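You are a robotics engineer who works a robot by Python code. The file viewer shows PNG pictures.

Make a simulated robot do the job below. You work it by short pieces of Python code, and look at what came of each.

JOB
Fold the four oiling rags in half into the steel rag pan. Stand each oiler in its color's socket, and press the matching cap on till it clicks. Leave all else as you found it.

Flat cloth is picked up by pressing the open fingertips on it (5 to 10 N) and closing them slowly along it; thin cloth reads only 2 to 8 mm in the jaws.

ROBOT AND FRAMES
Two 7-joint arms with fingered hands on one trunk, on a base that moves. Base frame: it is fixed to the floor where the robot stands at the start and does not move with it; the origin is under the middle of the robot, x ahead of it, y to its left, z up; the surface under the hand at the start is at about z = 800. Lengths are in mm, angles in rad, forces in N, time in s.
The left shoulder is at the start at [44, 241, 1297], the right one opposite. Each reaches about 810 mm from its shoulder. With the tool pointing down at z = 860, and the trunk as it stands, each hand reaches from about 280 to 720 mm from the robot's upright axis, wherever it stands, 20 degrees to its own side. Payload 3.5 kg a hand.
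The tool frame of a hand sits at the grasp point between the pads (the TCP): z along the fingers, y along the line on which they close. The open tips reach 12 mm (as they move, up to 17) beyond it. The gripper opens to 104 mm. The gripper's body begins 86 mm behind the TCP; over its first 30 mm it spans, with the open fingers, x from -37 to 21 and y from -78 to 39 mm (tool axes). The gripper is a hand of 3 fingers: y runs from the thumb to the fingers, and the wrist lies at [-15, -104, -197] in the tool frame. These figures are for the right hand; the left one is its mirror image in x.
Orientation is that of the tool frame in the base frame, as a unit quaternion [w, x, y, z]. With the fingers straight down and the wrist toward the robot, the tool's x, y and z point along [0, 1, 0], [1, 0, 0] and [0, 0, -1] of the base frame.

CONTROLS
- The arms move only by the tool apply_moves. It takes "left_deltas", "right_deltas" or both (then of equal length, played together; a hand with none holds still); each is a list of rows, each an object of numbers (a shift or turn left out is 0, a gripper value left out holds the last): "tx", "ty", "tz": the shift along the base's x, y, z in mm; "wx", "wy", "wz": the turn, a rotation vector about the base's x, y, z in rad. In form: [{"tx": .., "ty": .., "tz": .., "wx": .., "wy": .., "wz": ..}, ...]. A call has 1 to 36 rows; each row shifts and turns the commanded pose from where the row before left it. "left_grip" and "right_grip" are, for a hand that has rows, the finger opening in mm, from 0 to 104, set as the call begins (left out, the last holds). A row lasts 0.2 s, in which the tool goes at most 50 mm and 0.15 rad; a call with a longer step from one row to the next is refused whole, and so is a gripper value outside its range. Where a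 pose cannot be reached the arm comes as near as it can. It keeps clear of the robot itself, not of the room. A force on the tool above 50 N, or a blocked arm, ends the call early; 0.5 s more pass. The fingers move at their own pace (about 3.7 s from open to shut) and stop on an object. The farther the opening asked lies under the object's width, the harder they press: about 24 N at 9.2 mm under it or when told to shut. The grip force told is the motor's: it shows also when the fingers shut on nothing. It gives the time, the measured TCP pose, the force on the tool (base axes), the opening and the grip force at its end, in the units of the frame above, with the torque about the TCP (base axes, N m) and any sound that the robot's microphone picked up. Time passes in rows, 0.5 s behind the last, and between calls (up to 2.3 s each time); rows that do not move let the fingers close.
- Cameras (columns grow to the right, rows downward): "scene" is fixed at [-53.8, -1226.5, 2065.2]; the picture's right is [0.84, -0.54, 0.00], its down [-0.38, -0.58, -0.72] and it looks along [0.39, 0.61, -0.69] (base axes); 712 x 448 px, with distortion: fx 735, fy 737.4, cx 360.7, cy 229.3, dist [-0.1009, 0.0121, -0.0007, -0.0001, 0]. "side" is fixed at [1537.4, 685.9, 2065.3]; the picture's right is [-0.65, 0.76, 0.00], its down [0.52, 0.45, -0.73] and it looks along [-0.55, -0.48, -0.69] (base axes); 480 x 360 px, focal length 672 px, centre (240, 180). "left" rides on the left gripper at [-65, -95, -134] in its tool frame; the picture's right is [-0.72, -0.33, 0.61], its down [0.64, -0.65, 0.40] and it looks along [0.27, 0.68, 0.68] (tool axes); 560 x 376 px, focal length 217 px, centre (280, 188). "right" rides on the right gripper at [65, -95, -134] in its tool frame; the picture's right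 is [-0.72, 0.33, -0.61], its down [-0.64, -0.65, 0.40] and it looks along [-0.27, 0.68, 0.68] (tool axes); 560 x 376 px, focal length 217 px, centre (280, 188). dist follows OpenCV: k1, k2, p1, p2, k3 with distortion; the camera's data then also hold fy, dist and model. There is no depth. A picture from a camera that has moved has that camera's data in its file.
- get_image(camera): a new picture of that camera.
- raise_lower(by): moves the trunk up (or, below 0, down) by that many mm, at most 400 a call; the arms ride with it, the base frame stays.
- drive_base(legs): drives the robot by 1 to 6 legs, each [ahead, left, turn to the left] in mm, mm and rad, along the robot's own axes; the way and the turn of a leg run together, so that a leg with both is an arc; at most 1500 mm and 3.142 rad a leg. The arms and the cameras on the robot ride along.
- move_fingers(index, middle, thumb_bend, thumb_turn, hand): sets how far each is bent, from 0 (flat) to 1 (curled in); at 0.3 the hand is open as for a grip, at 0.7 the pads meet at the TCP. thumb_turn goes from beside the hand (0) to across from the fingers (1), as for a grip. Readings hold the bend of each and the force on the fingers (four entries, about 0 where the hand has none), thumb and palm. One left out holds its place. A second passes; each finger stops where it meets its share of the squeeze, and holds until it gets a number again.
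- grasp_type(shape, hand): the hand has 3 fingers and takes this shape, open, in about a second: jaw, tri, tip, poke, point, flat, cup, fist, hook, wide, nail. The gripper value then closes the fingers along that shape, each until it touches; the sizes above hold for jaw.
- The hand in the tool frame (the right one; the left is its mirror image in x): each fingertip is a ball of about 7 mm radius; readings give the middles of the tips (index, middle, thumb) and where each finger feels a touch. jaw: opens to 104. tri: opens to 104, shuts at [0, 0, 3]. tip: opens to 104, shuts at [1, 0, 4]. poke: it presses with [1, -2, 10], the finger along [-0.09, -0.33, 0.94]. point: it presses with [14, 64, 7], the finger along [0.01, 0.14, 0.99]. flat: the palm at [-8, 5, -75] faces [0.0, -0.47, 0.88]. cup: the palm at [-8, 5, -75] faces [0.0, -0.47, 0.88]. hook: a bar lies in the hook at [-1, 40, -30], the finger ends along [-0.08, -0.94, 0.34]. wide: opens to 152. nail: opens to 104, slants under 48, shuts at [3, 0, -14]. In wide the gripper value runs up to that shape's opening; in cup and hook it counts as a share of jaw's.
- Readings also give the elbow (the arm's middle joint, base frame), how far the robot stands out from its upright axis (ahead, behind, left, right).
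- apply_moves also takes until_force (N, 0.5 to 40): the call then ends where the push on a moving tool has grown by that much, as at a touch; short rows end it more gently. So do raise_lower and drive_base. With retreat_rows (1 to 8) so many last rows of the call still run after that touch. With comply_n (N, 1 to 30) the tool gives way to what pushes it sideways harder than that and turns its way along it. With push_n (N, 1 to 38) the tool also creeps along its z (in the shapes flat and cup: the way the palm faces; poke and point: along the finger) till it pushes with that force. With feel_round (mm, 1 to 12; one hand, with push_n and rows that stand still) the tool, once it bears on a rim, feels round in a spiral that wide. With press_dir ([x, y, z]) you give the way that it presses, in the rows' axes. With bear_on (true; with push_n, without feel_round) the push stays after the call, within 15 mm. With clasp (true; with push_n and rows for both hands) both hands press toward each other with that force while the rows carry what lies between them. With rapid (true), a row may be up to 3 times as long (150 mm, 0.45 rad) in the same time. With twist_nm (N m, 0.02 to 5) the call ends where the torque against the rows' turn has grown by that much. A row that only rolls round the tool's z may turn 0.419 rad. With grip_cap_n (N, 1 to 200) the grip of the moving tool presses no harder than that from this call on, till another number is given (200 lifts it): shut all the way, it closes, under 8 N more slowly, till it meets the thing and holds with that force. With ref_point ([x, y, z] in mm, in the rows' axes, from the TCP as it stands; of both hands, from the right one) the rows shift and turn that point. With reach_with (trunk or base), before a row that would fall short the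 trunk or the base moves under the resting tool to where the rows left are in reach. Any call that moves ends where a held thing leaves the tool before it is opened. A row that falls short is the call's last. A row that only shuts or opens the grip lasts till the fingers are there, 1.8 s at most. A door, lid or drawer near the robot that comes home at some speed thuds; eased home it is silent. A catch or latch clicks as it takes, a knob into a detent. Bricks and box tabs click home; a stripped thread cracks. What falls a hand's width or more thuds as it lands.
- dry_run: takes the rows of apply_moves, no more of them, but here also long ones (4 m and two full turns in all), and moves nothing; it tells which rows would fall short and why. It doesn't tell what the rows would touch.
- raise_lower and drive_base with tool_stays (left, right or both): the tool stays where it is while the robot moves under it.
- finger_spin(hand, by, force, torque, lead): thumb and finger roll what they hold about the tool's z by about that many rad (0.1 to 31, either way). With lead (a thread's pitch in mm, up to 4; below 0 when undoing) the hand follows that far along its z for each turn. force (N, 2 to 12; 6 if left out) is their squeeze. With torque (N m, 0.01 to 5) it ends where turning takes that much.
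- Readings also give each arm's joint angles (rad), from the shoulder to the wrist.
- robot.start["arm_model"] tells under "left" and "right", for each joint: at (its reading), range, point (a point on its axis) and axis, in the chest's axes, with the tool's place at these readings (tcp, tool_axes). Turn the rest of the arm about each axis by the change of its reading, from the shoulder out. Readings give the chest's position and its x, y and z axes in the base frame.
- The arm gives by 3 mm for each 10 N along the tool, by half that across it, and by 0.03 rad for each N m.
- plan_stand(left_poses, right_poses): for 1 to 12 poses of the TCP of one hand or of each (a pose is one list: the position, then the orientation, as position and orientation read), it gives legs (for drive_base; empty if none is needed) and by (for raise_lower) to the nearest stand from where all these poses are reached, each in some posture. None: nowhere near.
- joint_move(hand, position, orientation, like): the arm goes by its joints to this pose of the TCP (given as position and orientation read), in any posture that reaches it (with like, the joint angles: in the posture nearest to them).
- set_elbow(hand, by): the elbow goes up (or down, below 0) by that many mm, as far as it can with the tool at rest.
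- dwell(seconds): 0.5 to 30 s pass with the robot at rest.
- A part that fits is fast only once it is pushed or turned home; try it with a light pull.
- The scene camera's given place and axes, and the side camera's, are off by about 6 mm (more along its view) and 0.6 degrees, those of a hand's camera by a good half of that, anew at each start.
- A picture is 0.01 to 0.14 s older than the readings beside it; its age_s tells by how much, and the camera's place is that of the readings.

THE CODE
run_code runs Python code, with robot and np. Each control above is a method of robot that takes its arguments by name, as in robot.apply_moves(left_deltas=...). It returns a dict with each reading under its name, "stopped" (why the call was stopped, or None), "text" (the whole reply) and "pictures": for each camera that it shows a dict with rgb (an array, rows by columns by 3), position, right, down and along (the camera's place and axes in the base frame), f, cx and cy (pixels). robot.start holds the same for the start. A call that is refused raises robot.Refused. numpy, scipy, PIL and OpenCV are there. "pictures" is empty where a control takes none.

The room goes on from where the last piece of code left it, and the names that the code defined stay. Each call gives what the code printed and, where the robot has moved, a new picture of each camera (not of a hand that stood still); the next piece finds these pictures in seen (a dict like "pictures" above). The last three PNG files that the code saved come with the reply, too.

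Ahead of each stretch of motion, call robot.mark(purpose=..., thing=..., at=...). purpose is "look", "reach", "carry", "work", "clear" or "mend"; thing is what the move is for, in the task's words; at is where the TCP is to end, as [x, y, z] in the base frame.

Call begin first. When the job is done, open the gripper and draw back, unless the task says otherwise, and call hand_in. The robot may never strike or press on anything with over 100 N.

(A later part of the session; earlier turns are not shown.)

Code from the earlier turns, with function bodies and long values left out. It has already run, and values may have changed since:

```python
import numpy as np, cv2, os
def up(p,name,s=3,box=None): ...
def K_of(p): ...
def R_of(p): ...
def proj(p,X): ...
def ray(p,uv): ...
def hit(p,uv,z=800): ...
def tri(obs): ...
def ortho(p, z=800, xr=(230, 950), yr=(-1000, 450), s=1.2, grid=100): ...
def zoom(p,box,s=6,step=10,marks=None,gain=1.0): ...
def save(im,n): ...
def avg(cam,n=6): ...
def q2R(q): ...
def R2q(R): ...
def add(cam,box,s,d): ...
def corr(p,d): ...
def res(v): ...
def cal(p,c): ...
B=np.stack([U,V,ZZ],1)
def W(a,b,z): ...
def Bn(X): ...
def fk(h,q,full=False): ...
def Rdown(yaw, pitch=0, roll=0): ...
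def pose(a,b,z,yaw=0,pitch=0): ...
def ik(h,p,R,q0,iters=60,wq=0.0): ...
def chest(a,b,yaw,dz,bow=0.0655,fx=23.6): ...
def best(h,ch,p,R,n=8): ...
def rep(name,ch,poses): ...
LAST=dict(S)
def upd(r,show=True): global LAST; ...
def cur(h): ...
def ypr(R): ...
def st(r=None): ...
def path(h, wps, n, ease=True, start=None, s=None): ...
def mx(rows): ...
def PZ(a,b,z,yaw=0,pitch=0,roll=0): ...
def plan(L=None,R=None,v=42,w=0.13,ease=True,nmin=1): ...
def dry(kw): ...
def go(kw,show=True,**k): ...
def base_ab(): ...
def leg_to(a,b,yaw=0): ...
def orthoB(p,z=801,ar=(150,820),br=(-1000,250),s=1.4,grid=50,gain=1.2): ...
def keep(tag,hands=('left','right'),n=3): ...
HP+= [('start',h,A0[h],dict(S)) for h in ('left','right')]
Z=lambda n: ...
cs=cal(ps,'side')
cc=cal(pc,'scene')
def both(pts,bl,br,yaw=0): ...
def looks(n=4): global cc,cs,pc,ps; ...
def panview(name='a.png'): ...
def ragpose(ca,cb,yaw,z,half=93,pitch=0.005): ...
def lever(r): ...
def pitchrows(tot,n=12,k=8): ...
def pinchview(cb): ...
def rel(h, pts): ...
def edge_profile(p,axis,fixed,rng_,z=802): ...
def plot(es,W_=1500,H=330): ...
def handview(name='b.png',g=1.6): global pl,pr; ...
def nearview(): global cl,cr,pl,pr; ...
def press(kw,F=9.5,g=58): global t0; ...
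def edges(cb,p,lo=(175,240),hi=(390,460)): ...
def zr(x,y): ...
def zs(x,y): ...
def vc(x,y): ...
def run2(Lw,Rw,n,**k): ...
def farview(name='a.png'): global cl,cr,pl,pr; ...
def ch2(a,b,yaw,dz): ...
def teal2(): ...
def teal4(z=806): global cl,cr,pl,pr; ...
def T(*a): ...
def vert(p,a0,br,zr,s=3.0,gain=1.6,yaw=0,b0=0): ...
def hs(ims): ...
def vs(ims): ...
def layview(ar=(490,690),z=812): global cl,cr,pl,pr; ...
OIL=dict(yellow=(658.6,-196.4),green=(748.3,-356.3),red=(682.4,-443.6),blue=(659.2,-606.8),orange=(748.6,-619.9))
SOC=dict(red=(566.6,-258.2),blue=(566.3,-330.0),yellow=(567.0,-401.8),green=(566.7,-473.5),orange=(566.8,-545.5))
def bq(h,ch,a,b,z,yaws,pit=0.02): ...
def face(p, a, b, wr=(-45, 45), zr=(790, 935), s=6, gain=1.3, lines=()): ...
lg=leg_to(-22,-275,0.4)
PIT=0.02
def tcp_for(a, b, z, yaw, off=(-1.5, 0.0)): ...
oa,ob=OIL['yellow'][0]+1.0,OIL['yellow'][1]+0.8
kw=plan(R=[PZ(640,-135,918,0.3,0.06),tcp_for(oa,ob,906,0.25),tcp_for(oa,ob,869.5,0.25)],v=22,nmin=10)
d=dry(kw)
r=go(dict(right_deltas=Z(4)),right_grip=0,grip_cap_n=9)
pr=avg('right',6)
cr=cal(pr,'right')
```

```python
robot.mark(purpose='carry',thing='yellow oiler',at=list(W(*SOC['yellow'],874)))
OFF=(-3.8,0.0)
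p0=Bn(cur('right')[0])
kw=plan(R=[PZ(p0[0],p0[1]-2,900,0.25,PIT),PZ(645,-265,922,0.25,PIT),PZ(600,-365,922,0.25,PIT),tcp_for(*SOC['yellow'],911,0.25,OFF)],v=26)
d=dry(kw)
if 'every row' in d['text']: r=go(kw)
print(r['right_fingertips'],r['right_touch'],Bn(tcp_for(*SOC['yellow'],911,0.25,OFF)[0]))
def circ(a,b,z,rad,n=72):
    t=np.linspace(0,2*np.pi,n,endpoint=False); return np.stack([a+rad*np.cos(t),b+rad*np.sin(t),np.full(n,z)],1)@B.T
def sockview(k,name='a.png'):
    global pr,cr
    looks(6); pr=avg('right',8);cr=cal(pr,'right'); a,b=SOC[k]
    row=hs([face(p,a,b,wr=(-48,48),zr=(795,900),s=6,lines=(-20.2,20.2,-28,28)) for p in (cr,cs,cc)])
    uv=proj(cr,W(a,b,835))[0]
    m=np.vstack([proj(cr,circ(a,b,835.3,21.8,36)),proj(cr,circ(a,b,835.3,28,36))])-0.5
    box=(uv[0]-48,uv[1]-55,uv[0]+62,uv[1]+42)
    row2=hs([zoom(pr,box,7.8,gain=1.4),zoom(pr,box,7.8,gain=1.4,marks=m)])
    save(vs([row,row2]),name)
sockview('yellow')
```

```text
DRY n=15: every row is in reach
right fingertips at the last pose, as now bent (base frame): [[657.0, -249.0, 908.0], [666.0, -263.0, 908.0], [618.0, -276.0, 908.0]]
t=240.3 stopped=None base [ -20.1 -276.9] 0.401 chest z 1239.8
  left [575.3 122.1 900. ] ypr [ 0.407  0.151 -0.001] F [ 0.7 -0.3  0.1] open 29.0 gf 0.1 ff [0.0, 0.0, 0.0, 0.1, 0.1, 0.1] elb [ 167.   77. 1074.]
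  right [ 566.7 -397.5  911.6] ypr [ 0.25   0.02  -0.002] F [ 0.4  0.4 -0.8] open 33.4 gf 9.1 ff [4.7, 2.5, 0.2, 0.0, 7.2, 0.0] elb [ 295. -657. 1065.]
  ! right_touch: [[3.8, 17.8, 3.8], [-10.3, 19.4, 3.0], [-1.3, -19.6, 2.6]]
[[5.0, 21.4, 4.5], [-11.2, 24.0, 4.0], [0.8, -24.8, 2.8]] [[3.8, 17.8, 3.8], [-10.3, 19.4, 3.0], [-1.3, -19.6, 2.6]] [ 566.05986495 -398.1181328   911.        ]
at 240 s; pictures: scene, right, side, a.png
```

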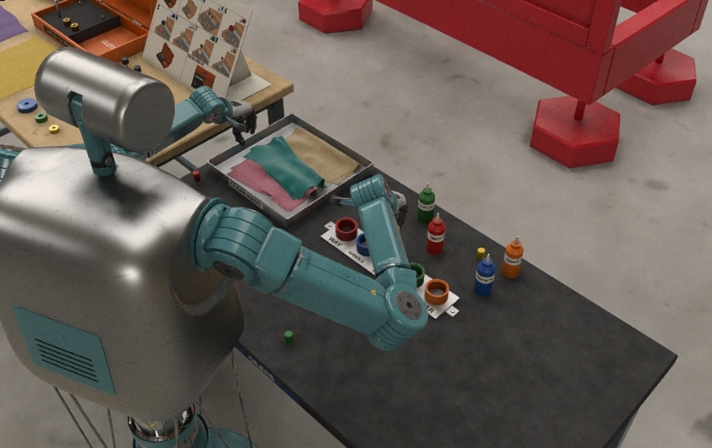

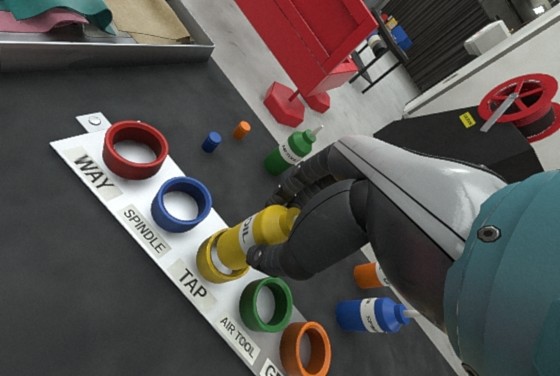

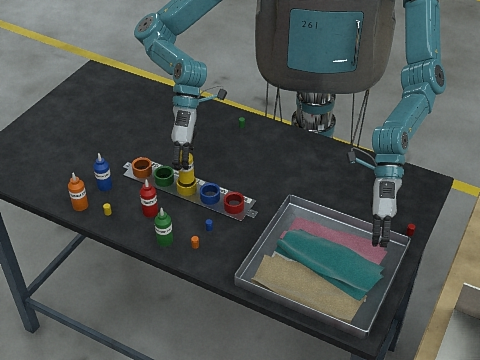

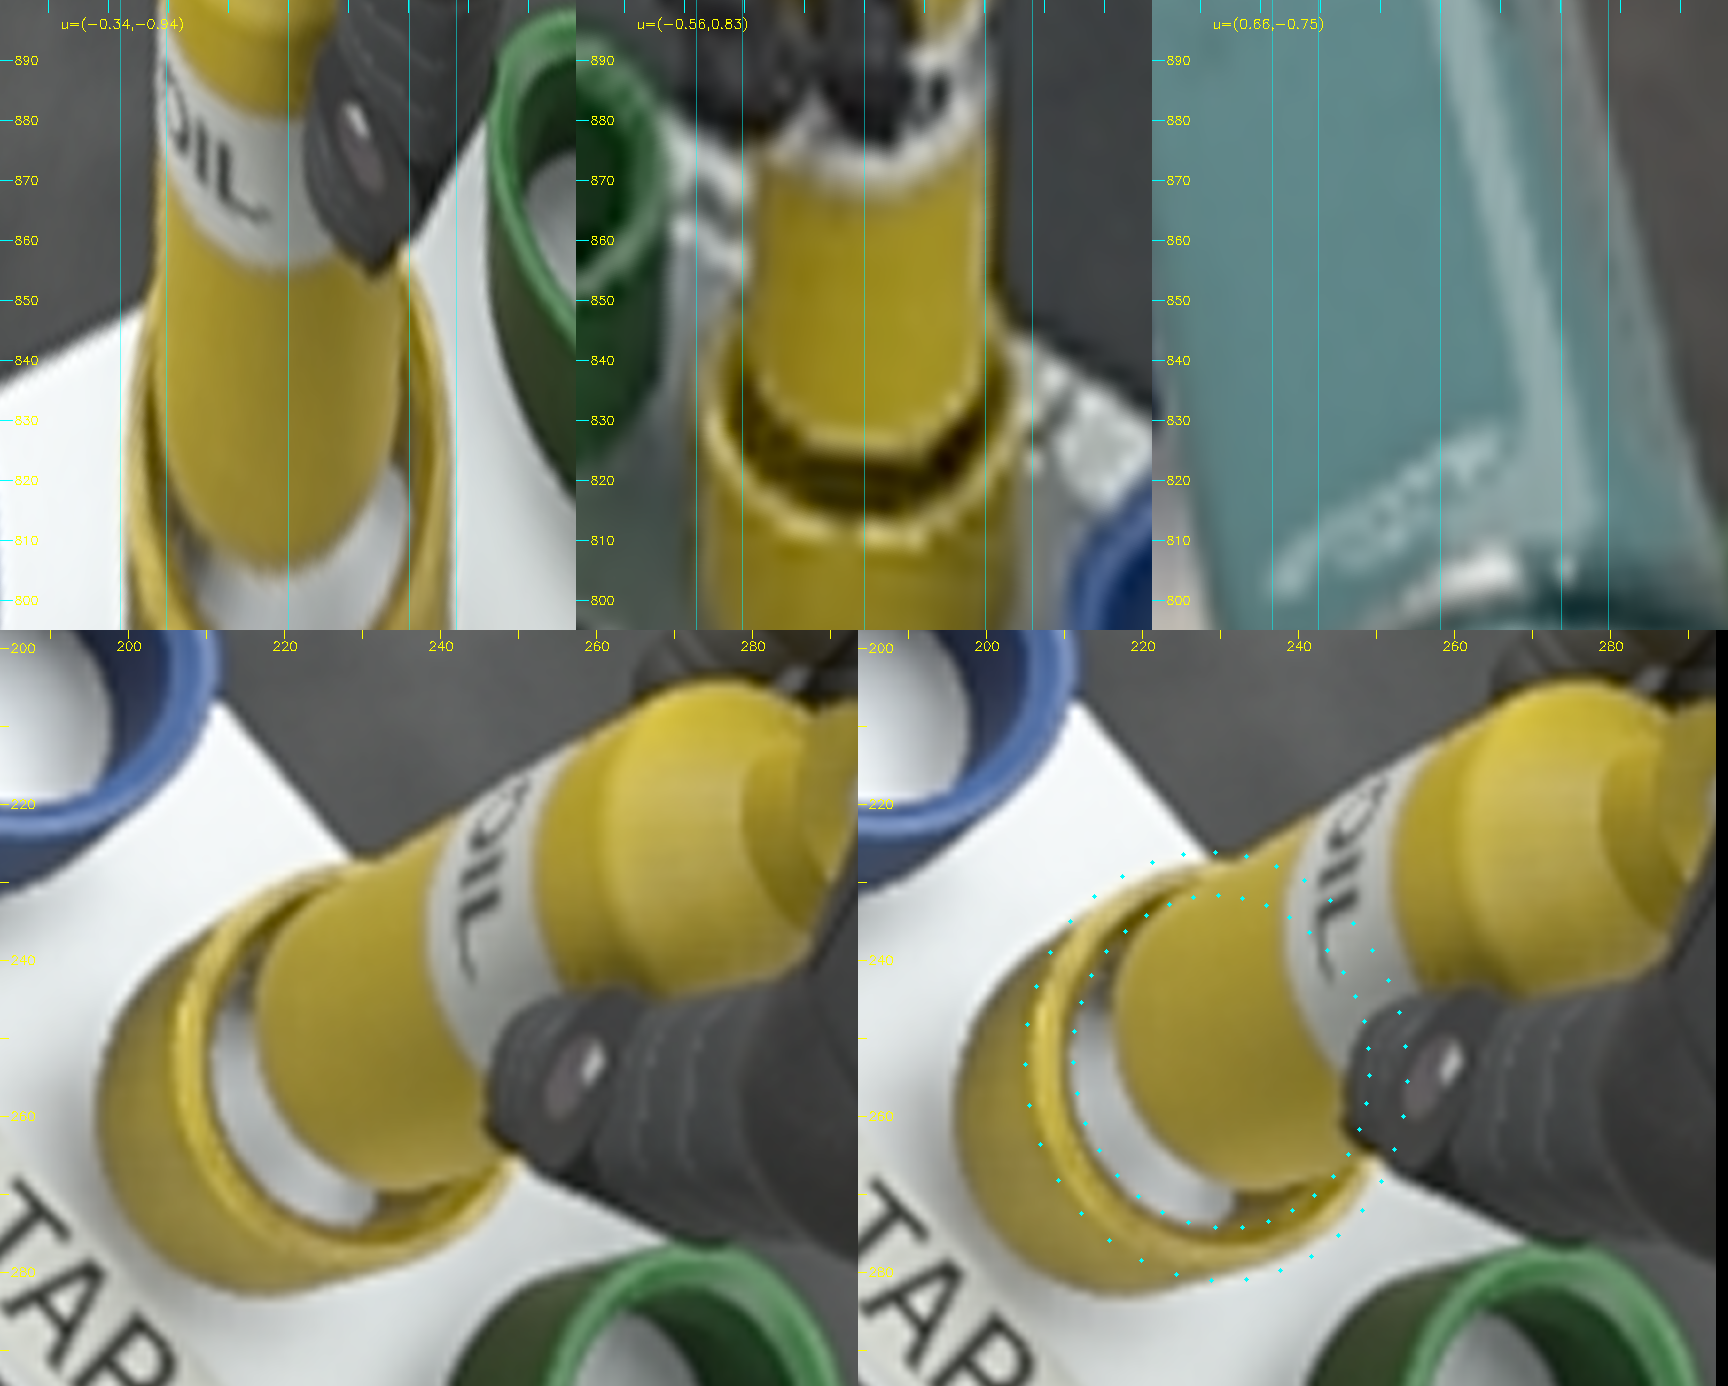

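```python
def row(da,db,dz):
    d=W(da,db,dz); return dict(tx=float(d[0]),ty=float(d[1]),tz=float(d[2]))
def seat(da,db,depth):
    rows=[row(da*.7,db*.7,-1.5),row(da*.3,db*.3,-3)]; left=depth-4.5
    while left>7: rows.append(row(0,0,-5)); left-=5
    rows+= [row(0,0,-left/3)]*3+[row(0,0,-1)]*2
    return go(dict(right_deltas=rows),until_force=3.5)
r=seat(-0.3,-2.0,37.5)
sockview('yellow')
```

```text
t=243.3 stopped=stopped in row 13 (right hand): the force on the tool changed by as much as was asked; the commanded pose now lies on the row's line, as far along as the tool got base [ -20.1 -276.9] 0.401 chest z 1239.8
  left [575.2 122.  900. ] ypr [ 0.407  0.151 -0.001] F [ 0.1 -0.5  0. ] open 29.0 gf 0.1 ff [0.0, 0.1, 0.0, 0.1, 0.0, 0.0] elb [ 167.   77. 1074.]
  right [ 566.2 -399.9  875. ] ypr [ 0.251  0.019 -0.005] F [ 0.3 -0.1  1.2] open 33.4 gf 9.0 ff [4.7, 2.7, 0.0, 0.0, 7.3, 0.0] elb [ 285. -654. 1053.]
  ! right_touch: [[3.9, 17.7, 3.7], [-10.1, 18.6, 3.6], [-0.6, -19.1, 2.8]]
at 243 s; pictures: scene, right, side, a.png
```

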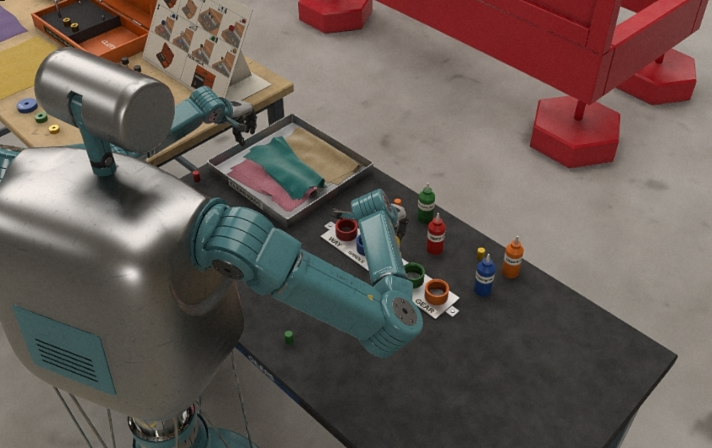

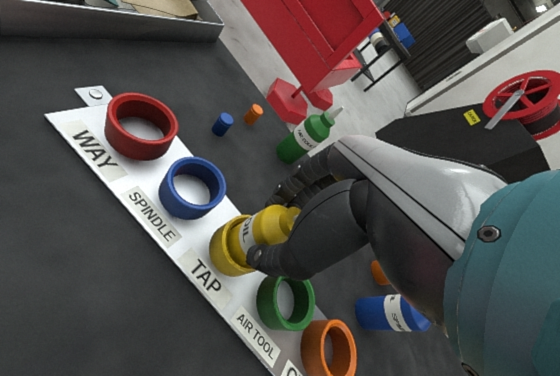

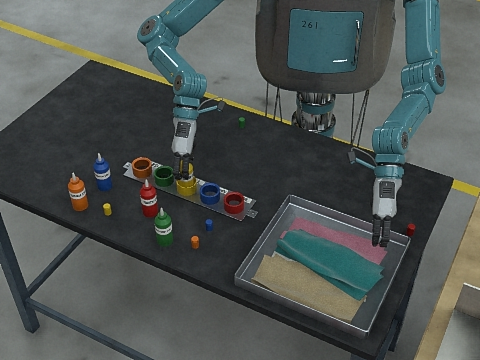

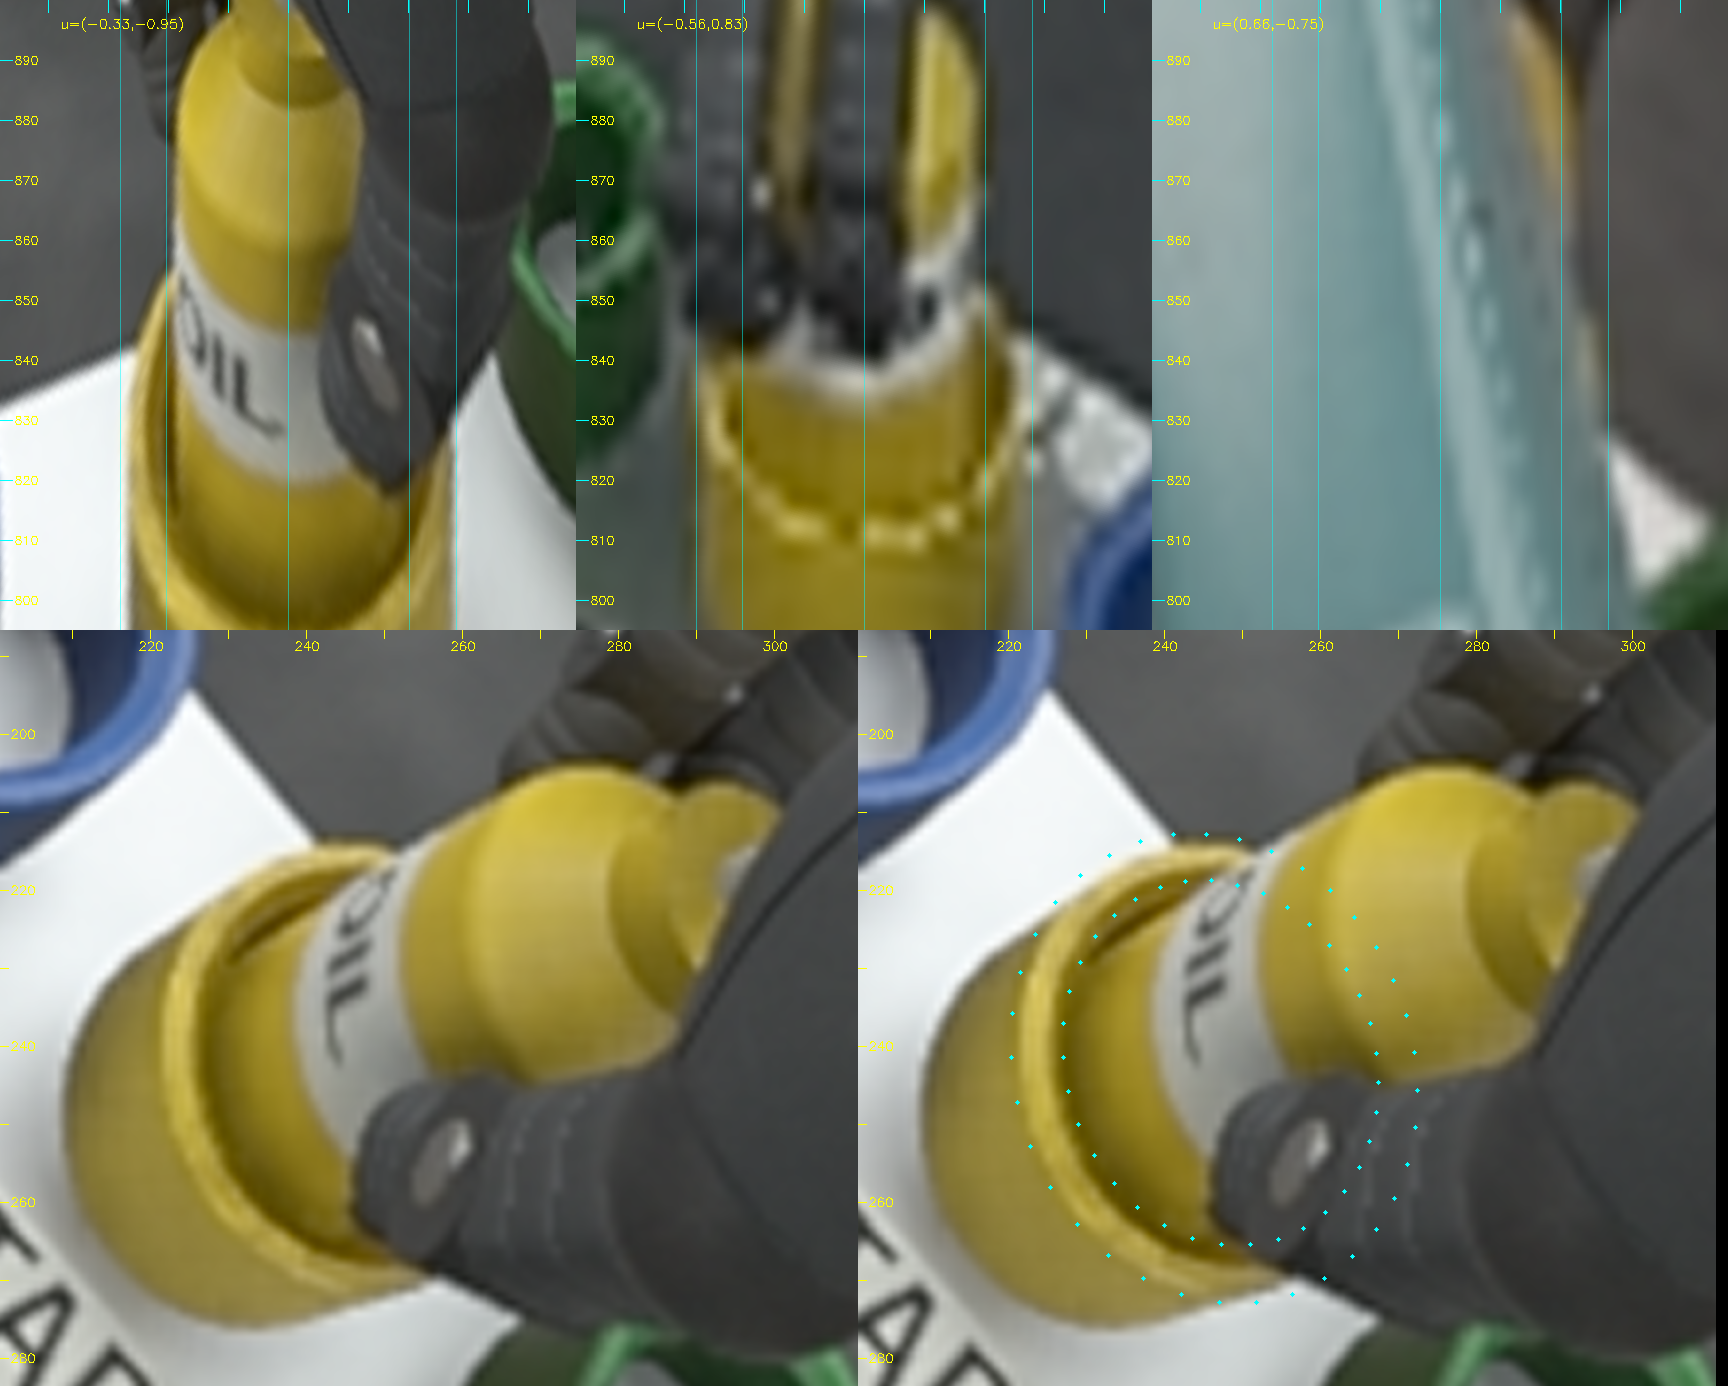

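```python
def release_to(nxt,wps,grip=58,v=26,thing=None,at=None,prev=None):
    p0=Bn(cur('right')[0]); y0=ypr(cur('right')[1])[0]
    robot.mark(purpose='clear',thing=prev,at=list(W(p0[0],p0[1],945)))
    r=go(dict(right_deltas=Z(2)),right_grip=grip,show=False) if False else None
    rows=Z(3)+path('right',[PZ(p0[0],p0[1],p0[2]+30,y0,PIT)]+wps[:1],5)
    return rows
def next_oiler(prev,k,yaw,via=()):
    p0=Bn(cur('right')[0]); y0=ypr(cur('right')[1])[0]
    tgt=tcp_for(*OIL[k],869.5,yaw,(-2.4,0)); t=Bn(tgt[0])
    robot.mark(purpose='clear',thing=prev+' oiler',at=list(W(p0[0],p0[1],885)))
    r=go(dict(right_deltas=Z(2)+[row(0,0,2)]),right_grip=58,show=False)
    robot.mark(purpose='reach',thing=k+' oiler',at=list(tgt[0]))
    d=t[:2]-p0[:2]; u=d/np.linalg.norm(d)
    wp=[PZ(p0[0],p0[1],920,y0,PIT),PZ(*(p0[:2]+8*u),945,y0,PIT)]+[PZ(a,b,950,(y0+yaw)/2,PIT) for a,b in via]+[PZ(*(t[:2]-8*u),941,yaw,PIT),PZ(t[0],t[1],915,yaw,PIT),tgt]
    kw=plan(R=wp,v=30); dd=dry(kw)
    if 'every row' not in dd['text']: return
    r=go(kw); print('target',t.round(1))
    gview(k)
def gview(k):
    global pr,cr
    looks(4); pr=avg('right',6);cr=cal(pr,'right')
    save(hs([face(p,*OIL[k],wr=(-55,55),s=5,lines=(-20.2,20.2)) for p in (cr,cs,cc)]),'a.png')
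next_oiler('yellow','red',0.25)
```

```text
DRY n=13: every row is in reach
right fingertips at the last pose, as now bent (base frame): [[791.0, -260.0, 866.0], [799.0, -275.0, 866.0], [729.0, -298.0, 866.0]]
t=248.5 stopped=None base [ -20.1 -276.9] 0.401 chest z 1239.8
  left [575.3 122.  900. ] ypr [ 0.407  0.151 -0.001] F [ 0.6 -0.3  0.3] open 29.0 gf 0.0 ff [0.0, 0.0, 0.0, 0.1, 0.1, 0.1] elb [ 167.   77. 1074.]
  right [ 681.7 -442.   869. ] ypr [ 0.251  0.019 -0.005] F [-0.1  0.5  1.4] open 56.6 gf 0.0 ff [0.1, 0.1, 0.1, 0.0, 0.0, 0.1] elb [ 331. -611. 1062.]
target [ 681.8 -441.3  869.5]
at 249 s; pictures: scene, right, side, a.png
```

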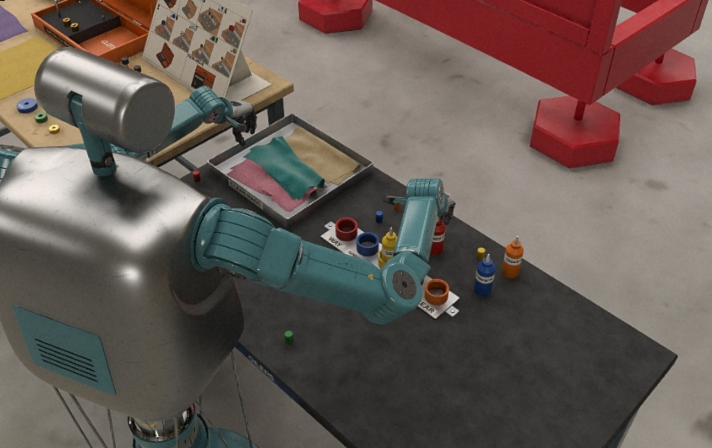

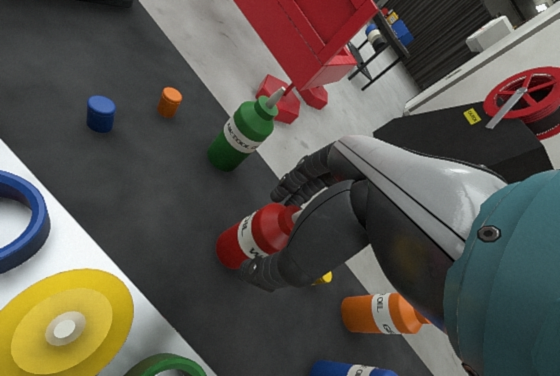

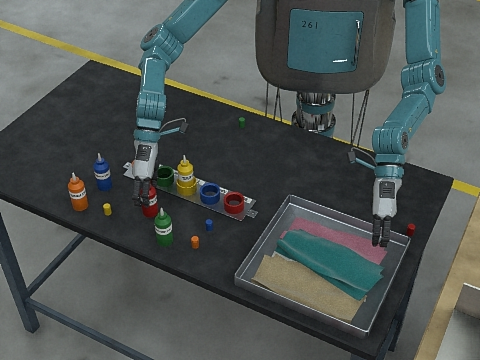

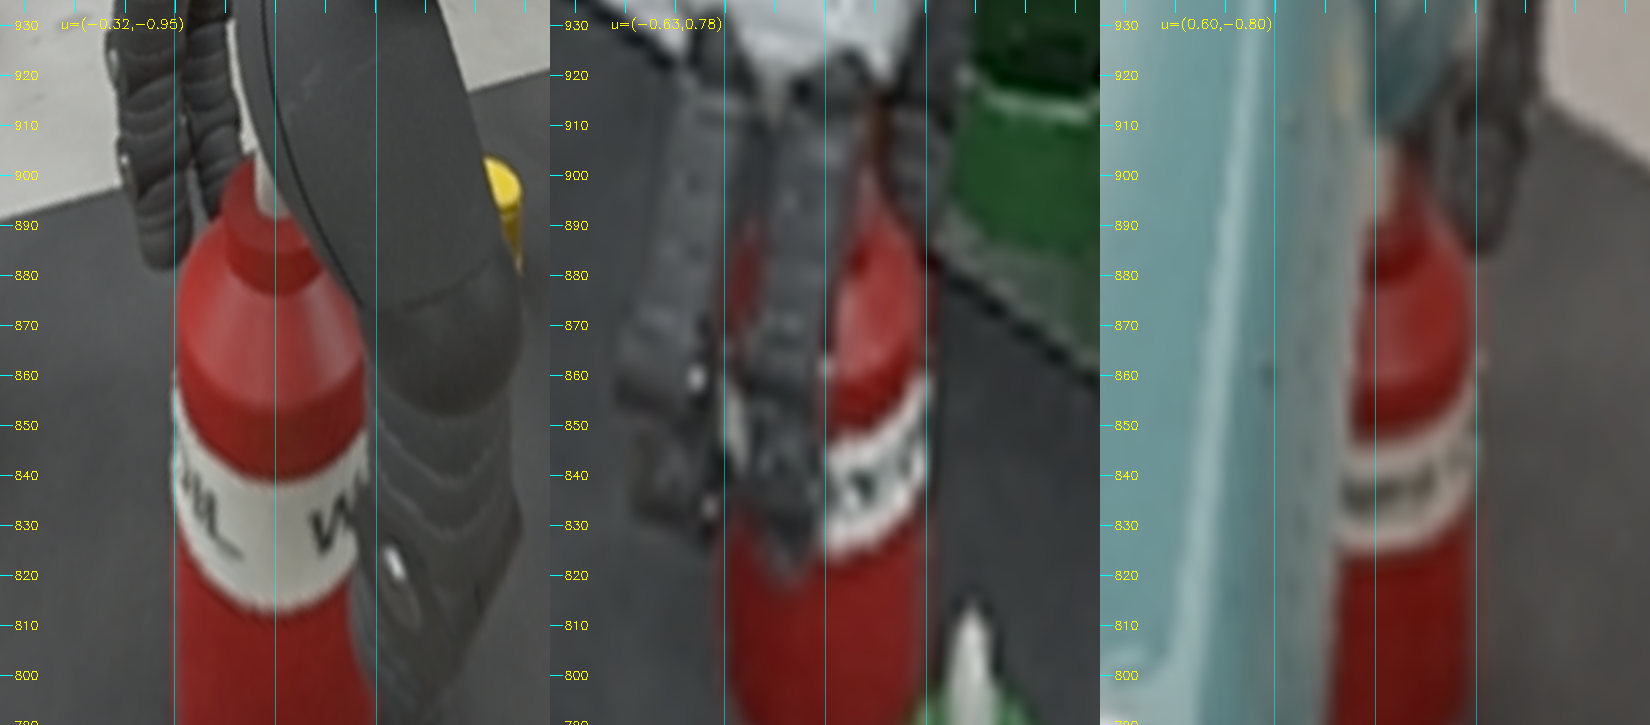

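```python
def grip_carry(k,via,yaw,off):
    r=go(dict(right_deltas=Z(4)),right_grip=0,grip_cap_n=9)
    if not (28<r['right_opening']<38 and r['right_finger_force']>7): print('check grip'); return
    robot.mark(purpose='carry',thing=k+' oiler',at=list(W(*SOC[k],875)))
    p0=Bn(cur('right')[0]); y0=ypr(cur('right')[1])[0]
    tgt=tcp_for(*SOC[k],911,yaw,off)
    n=len(via)
    wp=[PZ(p0[0],p0[1],895,y0,PIT)]+[PZ(a,b,922,y0+(yaw-y0)*(i+1)/n,PIT) for i,(a,b) in enumerate(via)]+[tgt]
    kw=plan(R=wp,v=27); d=dry(kw)
    if 'every row' not in d['text']: return
    r=go(kw); print('target',Bn(tgt[0]).round(1))
    sockview(k)
grip_carry('red',[(672,-410),(650,-320),(595,-268)],0.3,(-2.0,0.2))
```

```text
t=250.7 stopped=None base [ -20.1 -276.9] 0.401 chest z 1239.8
  left [575.3 122.  900.1] ypr [ 0.407  0.151 -0.001] F [ 0.4 -0.7 -0.4] open 29.0 gf 0.0 ff [0.0, 0.1, 0.0, 0.0, 0.1, 0.0] elb [ 167.   77. 1074.]
  right [ 681.7 -442.   869.2] ypr [ 0.25   0.02  -0.002] F [0.2 0.5 1.1] open 33.5 gf 6.5 ff [3.5, 2.3, 0.0, 0.0, 5.7, 0.0] elb [ 331. -611. 1062.]
  ! right_touch: [[3.6, 18.6, 4.1], [-9.6, 18.0, 3.5], [-1.3, -20.5, 2.7]]
check grip
at 251 s; pictures: scene, right, side
```

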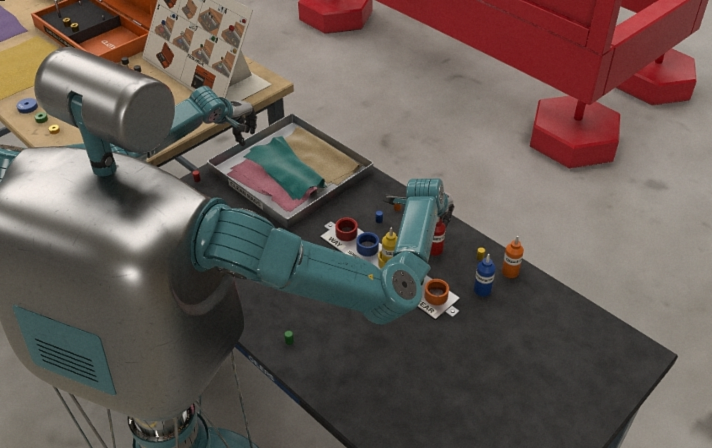

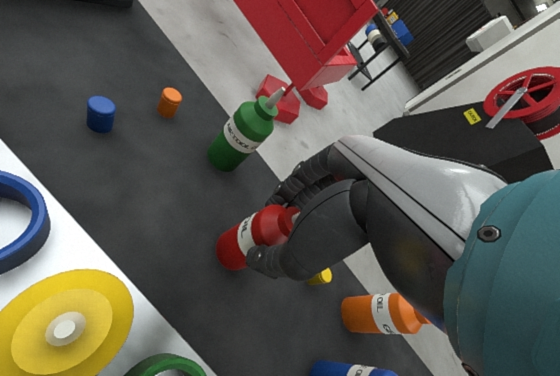

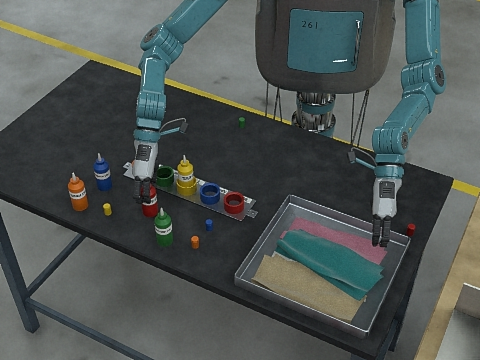

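```python
def carry(k,via,yaw,off):
    robot.mark(purpose='carry',thing=k+' oiler',at=list(W(*SOC[k],875)))
    p0=Bn(cur('right')[0]); y0=ypr(cur('right')[1])[0]
    tgt=tcp_for(*SOC[k],911,yaw,off)
    n=len(via)
    wp=[PZ(p0[0],p0[1],895,y0,PIT)]+[PZ(a,b,922,y0+(yaw-y0)*(i+1)/n,PIT) for i,(a,b) in enumerate(via)]+[tgt]
    kw=plan(R=wp,v=27); d=dry(kw)
    if 'every row' not in d['text']: return
    r=go(kw); print('target',Bn(tgt[0]).round(1))
    sockview(k)
def grip_carry(k,via,yaw,off):
    r=go(dict(right_deltas=Z(5)),right_grip=0,grip_cap_n=9)
    if not (28<r['right_opening']<38 and r['right_finger_force']>5.5): print('check grip'); return
    carry(k,via,yaw,off)
carry('red',[(672,-410),(650,-320),(595,-268)],0.3,(-2.0,0.2))
```

```text
DRY n=13: every row is in reach
right fingertips at the last pose, as now bent (base frame): [[625.0, -109.0, 908.0], [634.0, -123.0, 908.0], [586.0, -138.0, 908.0]]
t=253.8 stopped=None base [ -20.1 -276.9] 0.401 chest z 1239.6
  left [575.3 122.1 900. ] ypr [ 0.407  0.151 -0.001] F [ 0.3 -0.6 -0.1] open 29.0 gf 0.1 ff [0.0, 0.0, 0.0, 0.0, 0.0, 0.1] elb [ 167.   77. 1074.]
  right [ 565.9 -255.3  911.2] ypr [ 0.296  0.019 -0.001] F [ 0.7  0.4 -0.7] open 33.7 gf 8.8 ff [4.8, 3.3, 0.1, 0.0, 8.0, 0.0] elb [ 336. -536. 1027.]
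  ! right_touch: [[4.2, 18.8, 3.7], [-8.9, 19.4, 4.1], [0.1, -20.0, 2.9]]
target [ 565.8 -256.3  911. ]
at 254 s; pictures: scene, right, side, a.png
```

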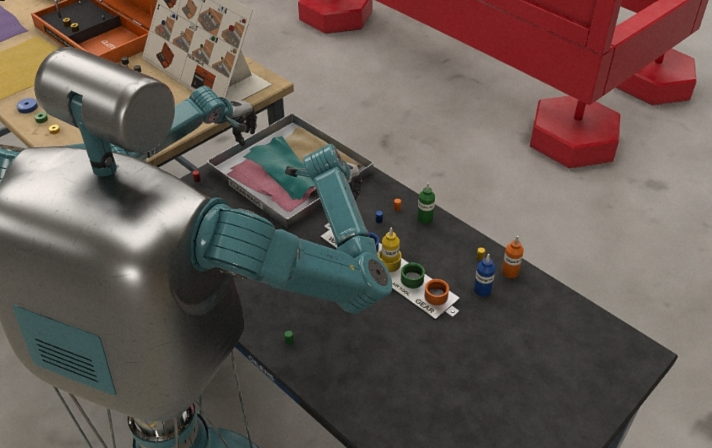

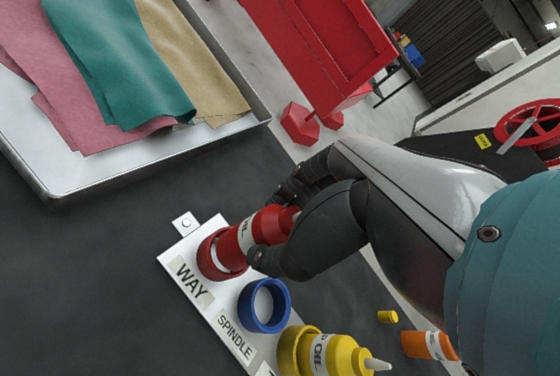

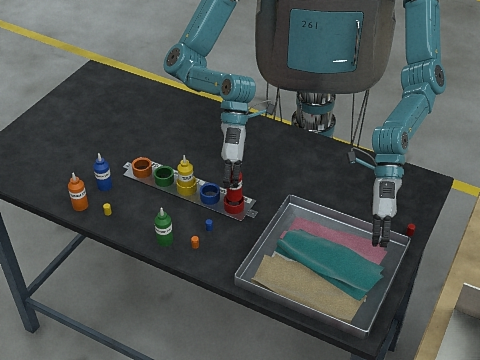

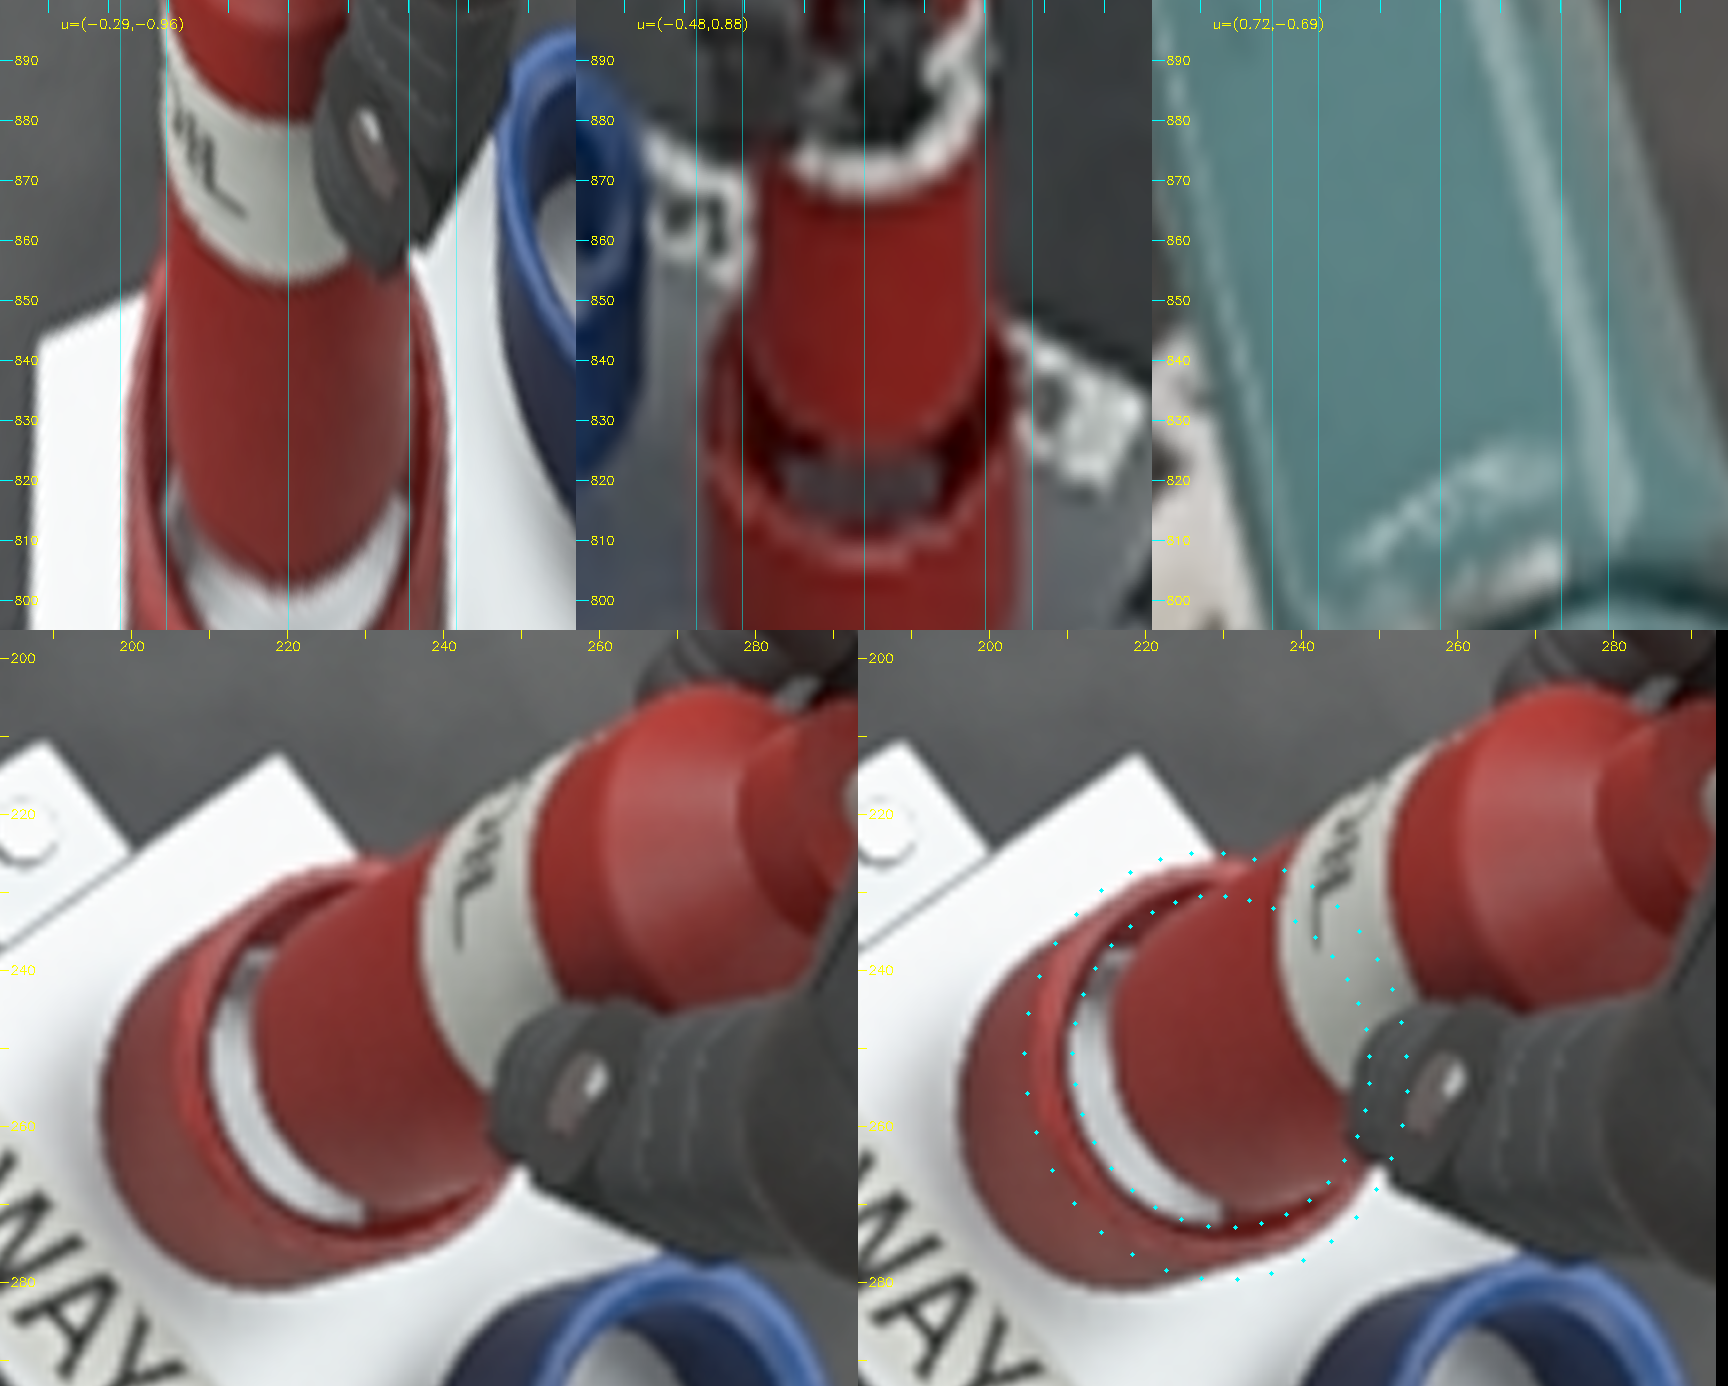

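```python
def seated(r):
    z=r['right_position'][2]; ok=873<z<876.5 and r['stopped'] is not None
    print('seated' if ok else 'NOT SEATED',z); return ok
r=seat(0.6,0.0,36.8)
if seated(r): next_oiler('red','green',0.2)
else: sockview('red')
```

```text
t=257.0 stopped=stopped in row 13 (right hand): the force on the tool changed by as much as was asked; the commanded pose now lies on the row's line, as far along as the tool got base [ -20.1 -276.9] 0.401 chest z 1239.6
  left [575.2 122.  900.1] ypr [ 0.407  0.151 -0.001] F [ 0.4 -0.4 -0.1] open 29.0 gf 0.0 ff [0.0, 0.0, 0.0, 0.0, 0.0, 0.0] elb [ 167.   77. 1074.]
  right [ 566.6 -255.6  874.9] ypr [ 0.296  0.019 -0.001] F [-0.5  0.3  1. ] open 33.6 gf 9.2 ff [5.6, 3.7, 0.0, 0.0, 8.7, 0.1] elb [ 325. -537. 1017.]
  ! right_touch: [[3.3, 17.7, 4.0], [-9.2, 18.1, 4.3], [-1.4, -19.3, 2.7]]
seated 874.9
DRY n=17: every row is in reach
right fingertips at the last pose, as now bent (base frame): [[837.0, -161.0, 866.0], [844.0, -177.0, 866.0], [773.0, -197.0, 866.0]]
t=262.9 stopped=None base [ -20.1 -276.9] 0.401 chest z 1239.7
  left [575.3 122.  900.1] ypr [ 0.407  0.151 -0.001] F [ 0.4 -0.4 -0.1] open 29.0 gf 0.0 ff [0.0, 0.0, 0.0, 0.0, 0.1, 0.0] elb [ 167.   77. 1074.]
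  right [ 747.4 -354.4  869.2] ypr [ 0.207  0.02  -0.001] F [0.  0.5 1.2] open 56.5 gf 0.1 ff [0.0, 0.0, 0.0, 0.0, 0.1, 0.0] elb [ 385. -495. 1081.]
target [ 747.8 -353.9  869.5]
at 263 s; pictures: scene, right, side, a.png
```

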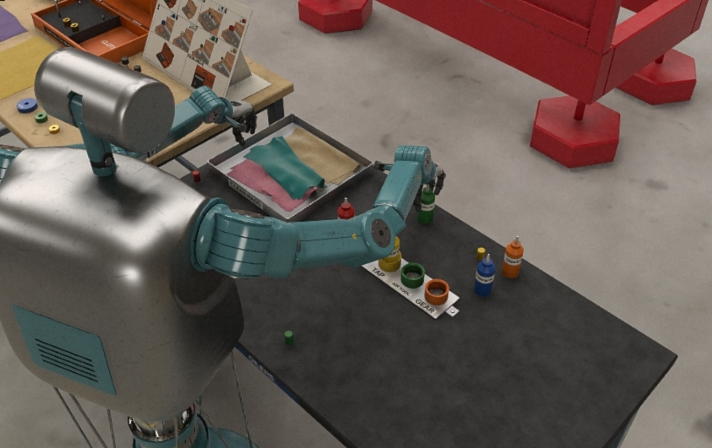

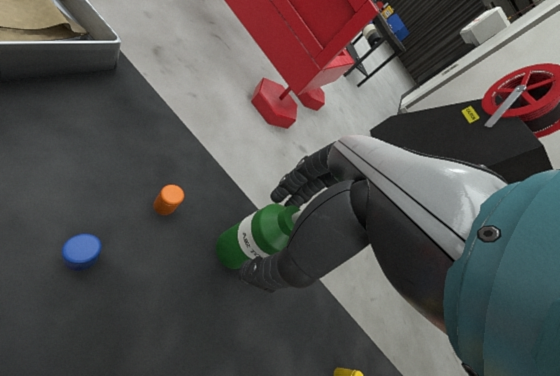

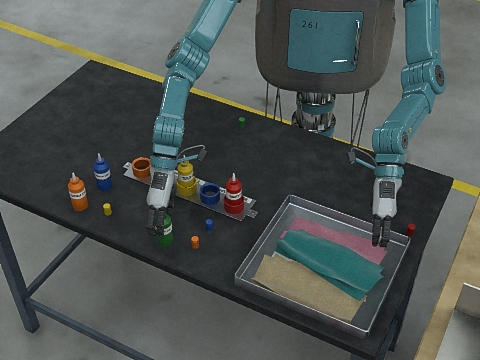

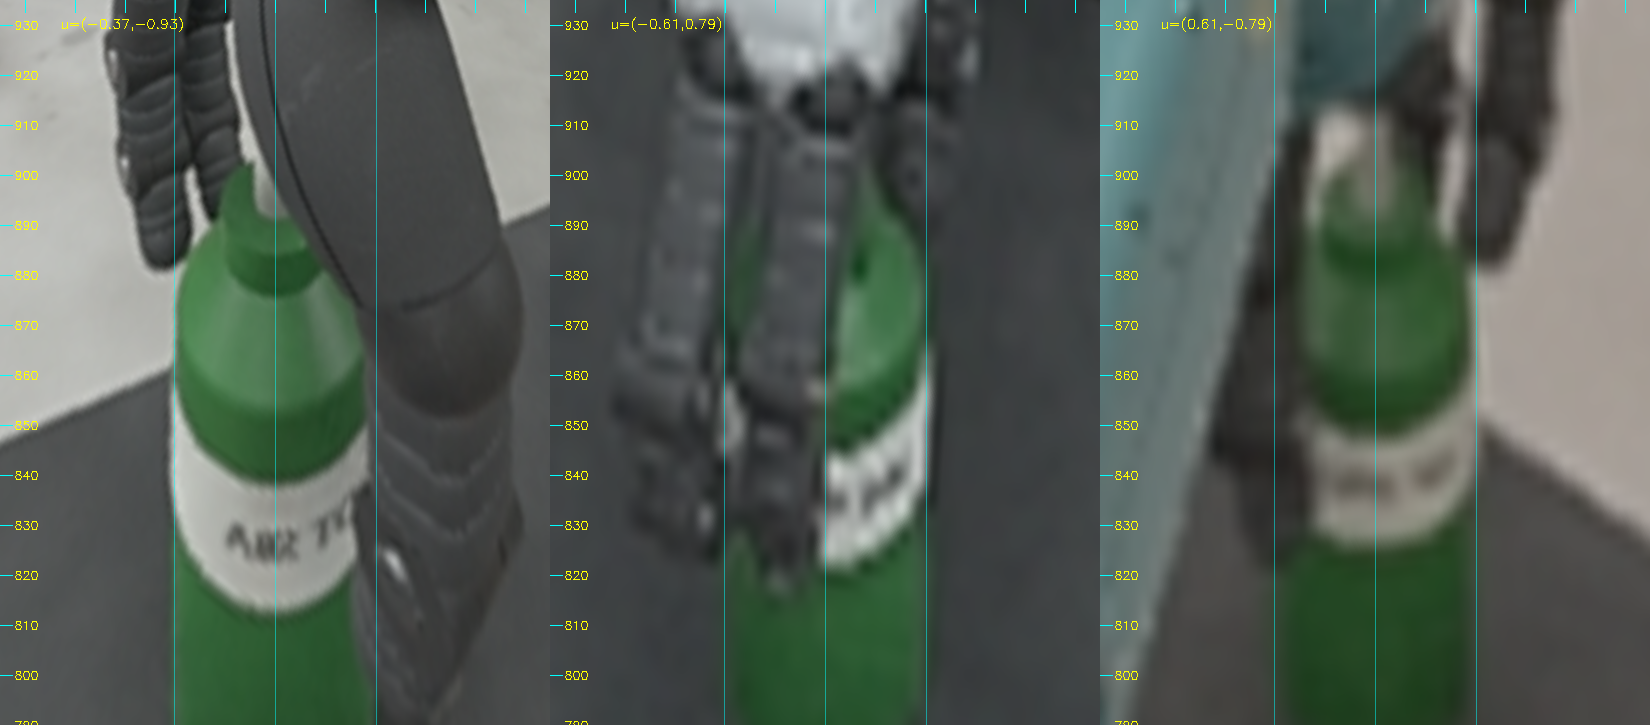

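```python
HP.append(('at green oiler','right',pr,dict(LAST)))
grip_carry('green',[(730,-385),(660,-452),(600,-470)],0.22,(-2.0,-0.2))
```

```text
t=265.0 stopped=None base [ -20.1 -276.9] 0.401 chest z 1239.6
  left [575.3 122.  900. ] ypr [ 0.407  0.151 -0.001] F [ 0.3 -0.5  0.1] open 29.0 gf 0.0 ff [0.0, 0.1, 0.1, 0.1, 0.1, 0.0] elb [ 167.   77. 1074.]
  right [ 747.5 -354.5  869.3] ypr [ 0.207  0.02  -0.001] F [0.1 0.7 0.6] open 33.1 gf 9.3 ff [5.0, 2.9, 0.0, 0.0, 8.3, 0.1] elb [ 385. -496. 1081.]
  ! right_touch: [[4.9, 17.9, 3.8], [-10.1, 17.9, 3.5], [-0.8, -19.9, 3.0]]
DRY n=13: every row is in reach
right fingertips at the last pose, as now bent (base frame): [[674.0, -320.0, 908.0], [681.0, -336.0, 908.0], [633.0, -346.0, 908.0]]
t=268.0 stopped=None base [ -20.1 -276.9] 0.401 chest z 1239.5
  left [575.3 122.  900. ] ypr [ 0.407  0.151 -0.001] F [ 0.4 -0.4 -0.5] open 29.0 gf 0.2 ff [0.1, 0.1, 0.0, 0.0, 0.0, 0.0] elb [ 167.   77. 1074.]
  right [ 566.7 -471.1  911.3] ypr [0.216 0.024 0.003] F [ 0.2  0.1 -0.5] open 33.0 gf 8.7 ff [5.1, 2.8, 0.0, 0.0, 8.3, 0.1] elb [ 263. -706. 1099.]
  ! right_touch: [[5.1, 17.2, 4.5], [-10.1, 17.4, 4.7], [-1.4, -20.0, 2.1]]
target [ 566.5 -471.5  911. ]
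at 268 s; pictures: scene, right, side, a.png
```

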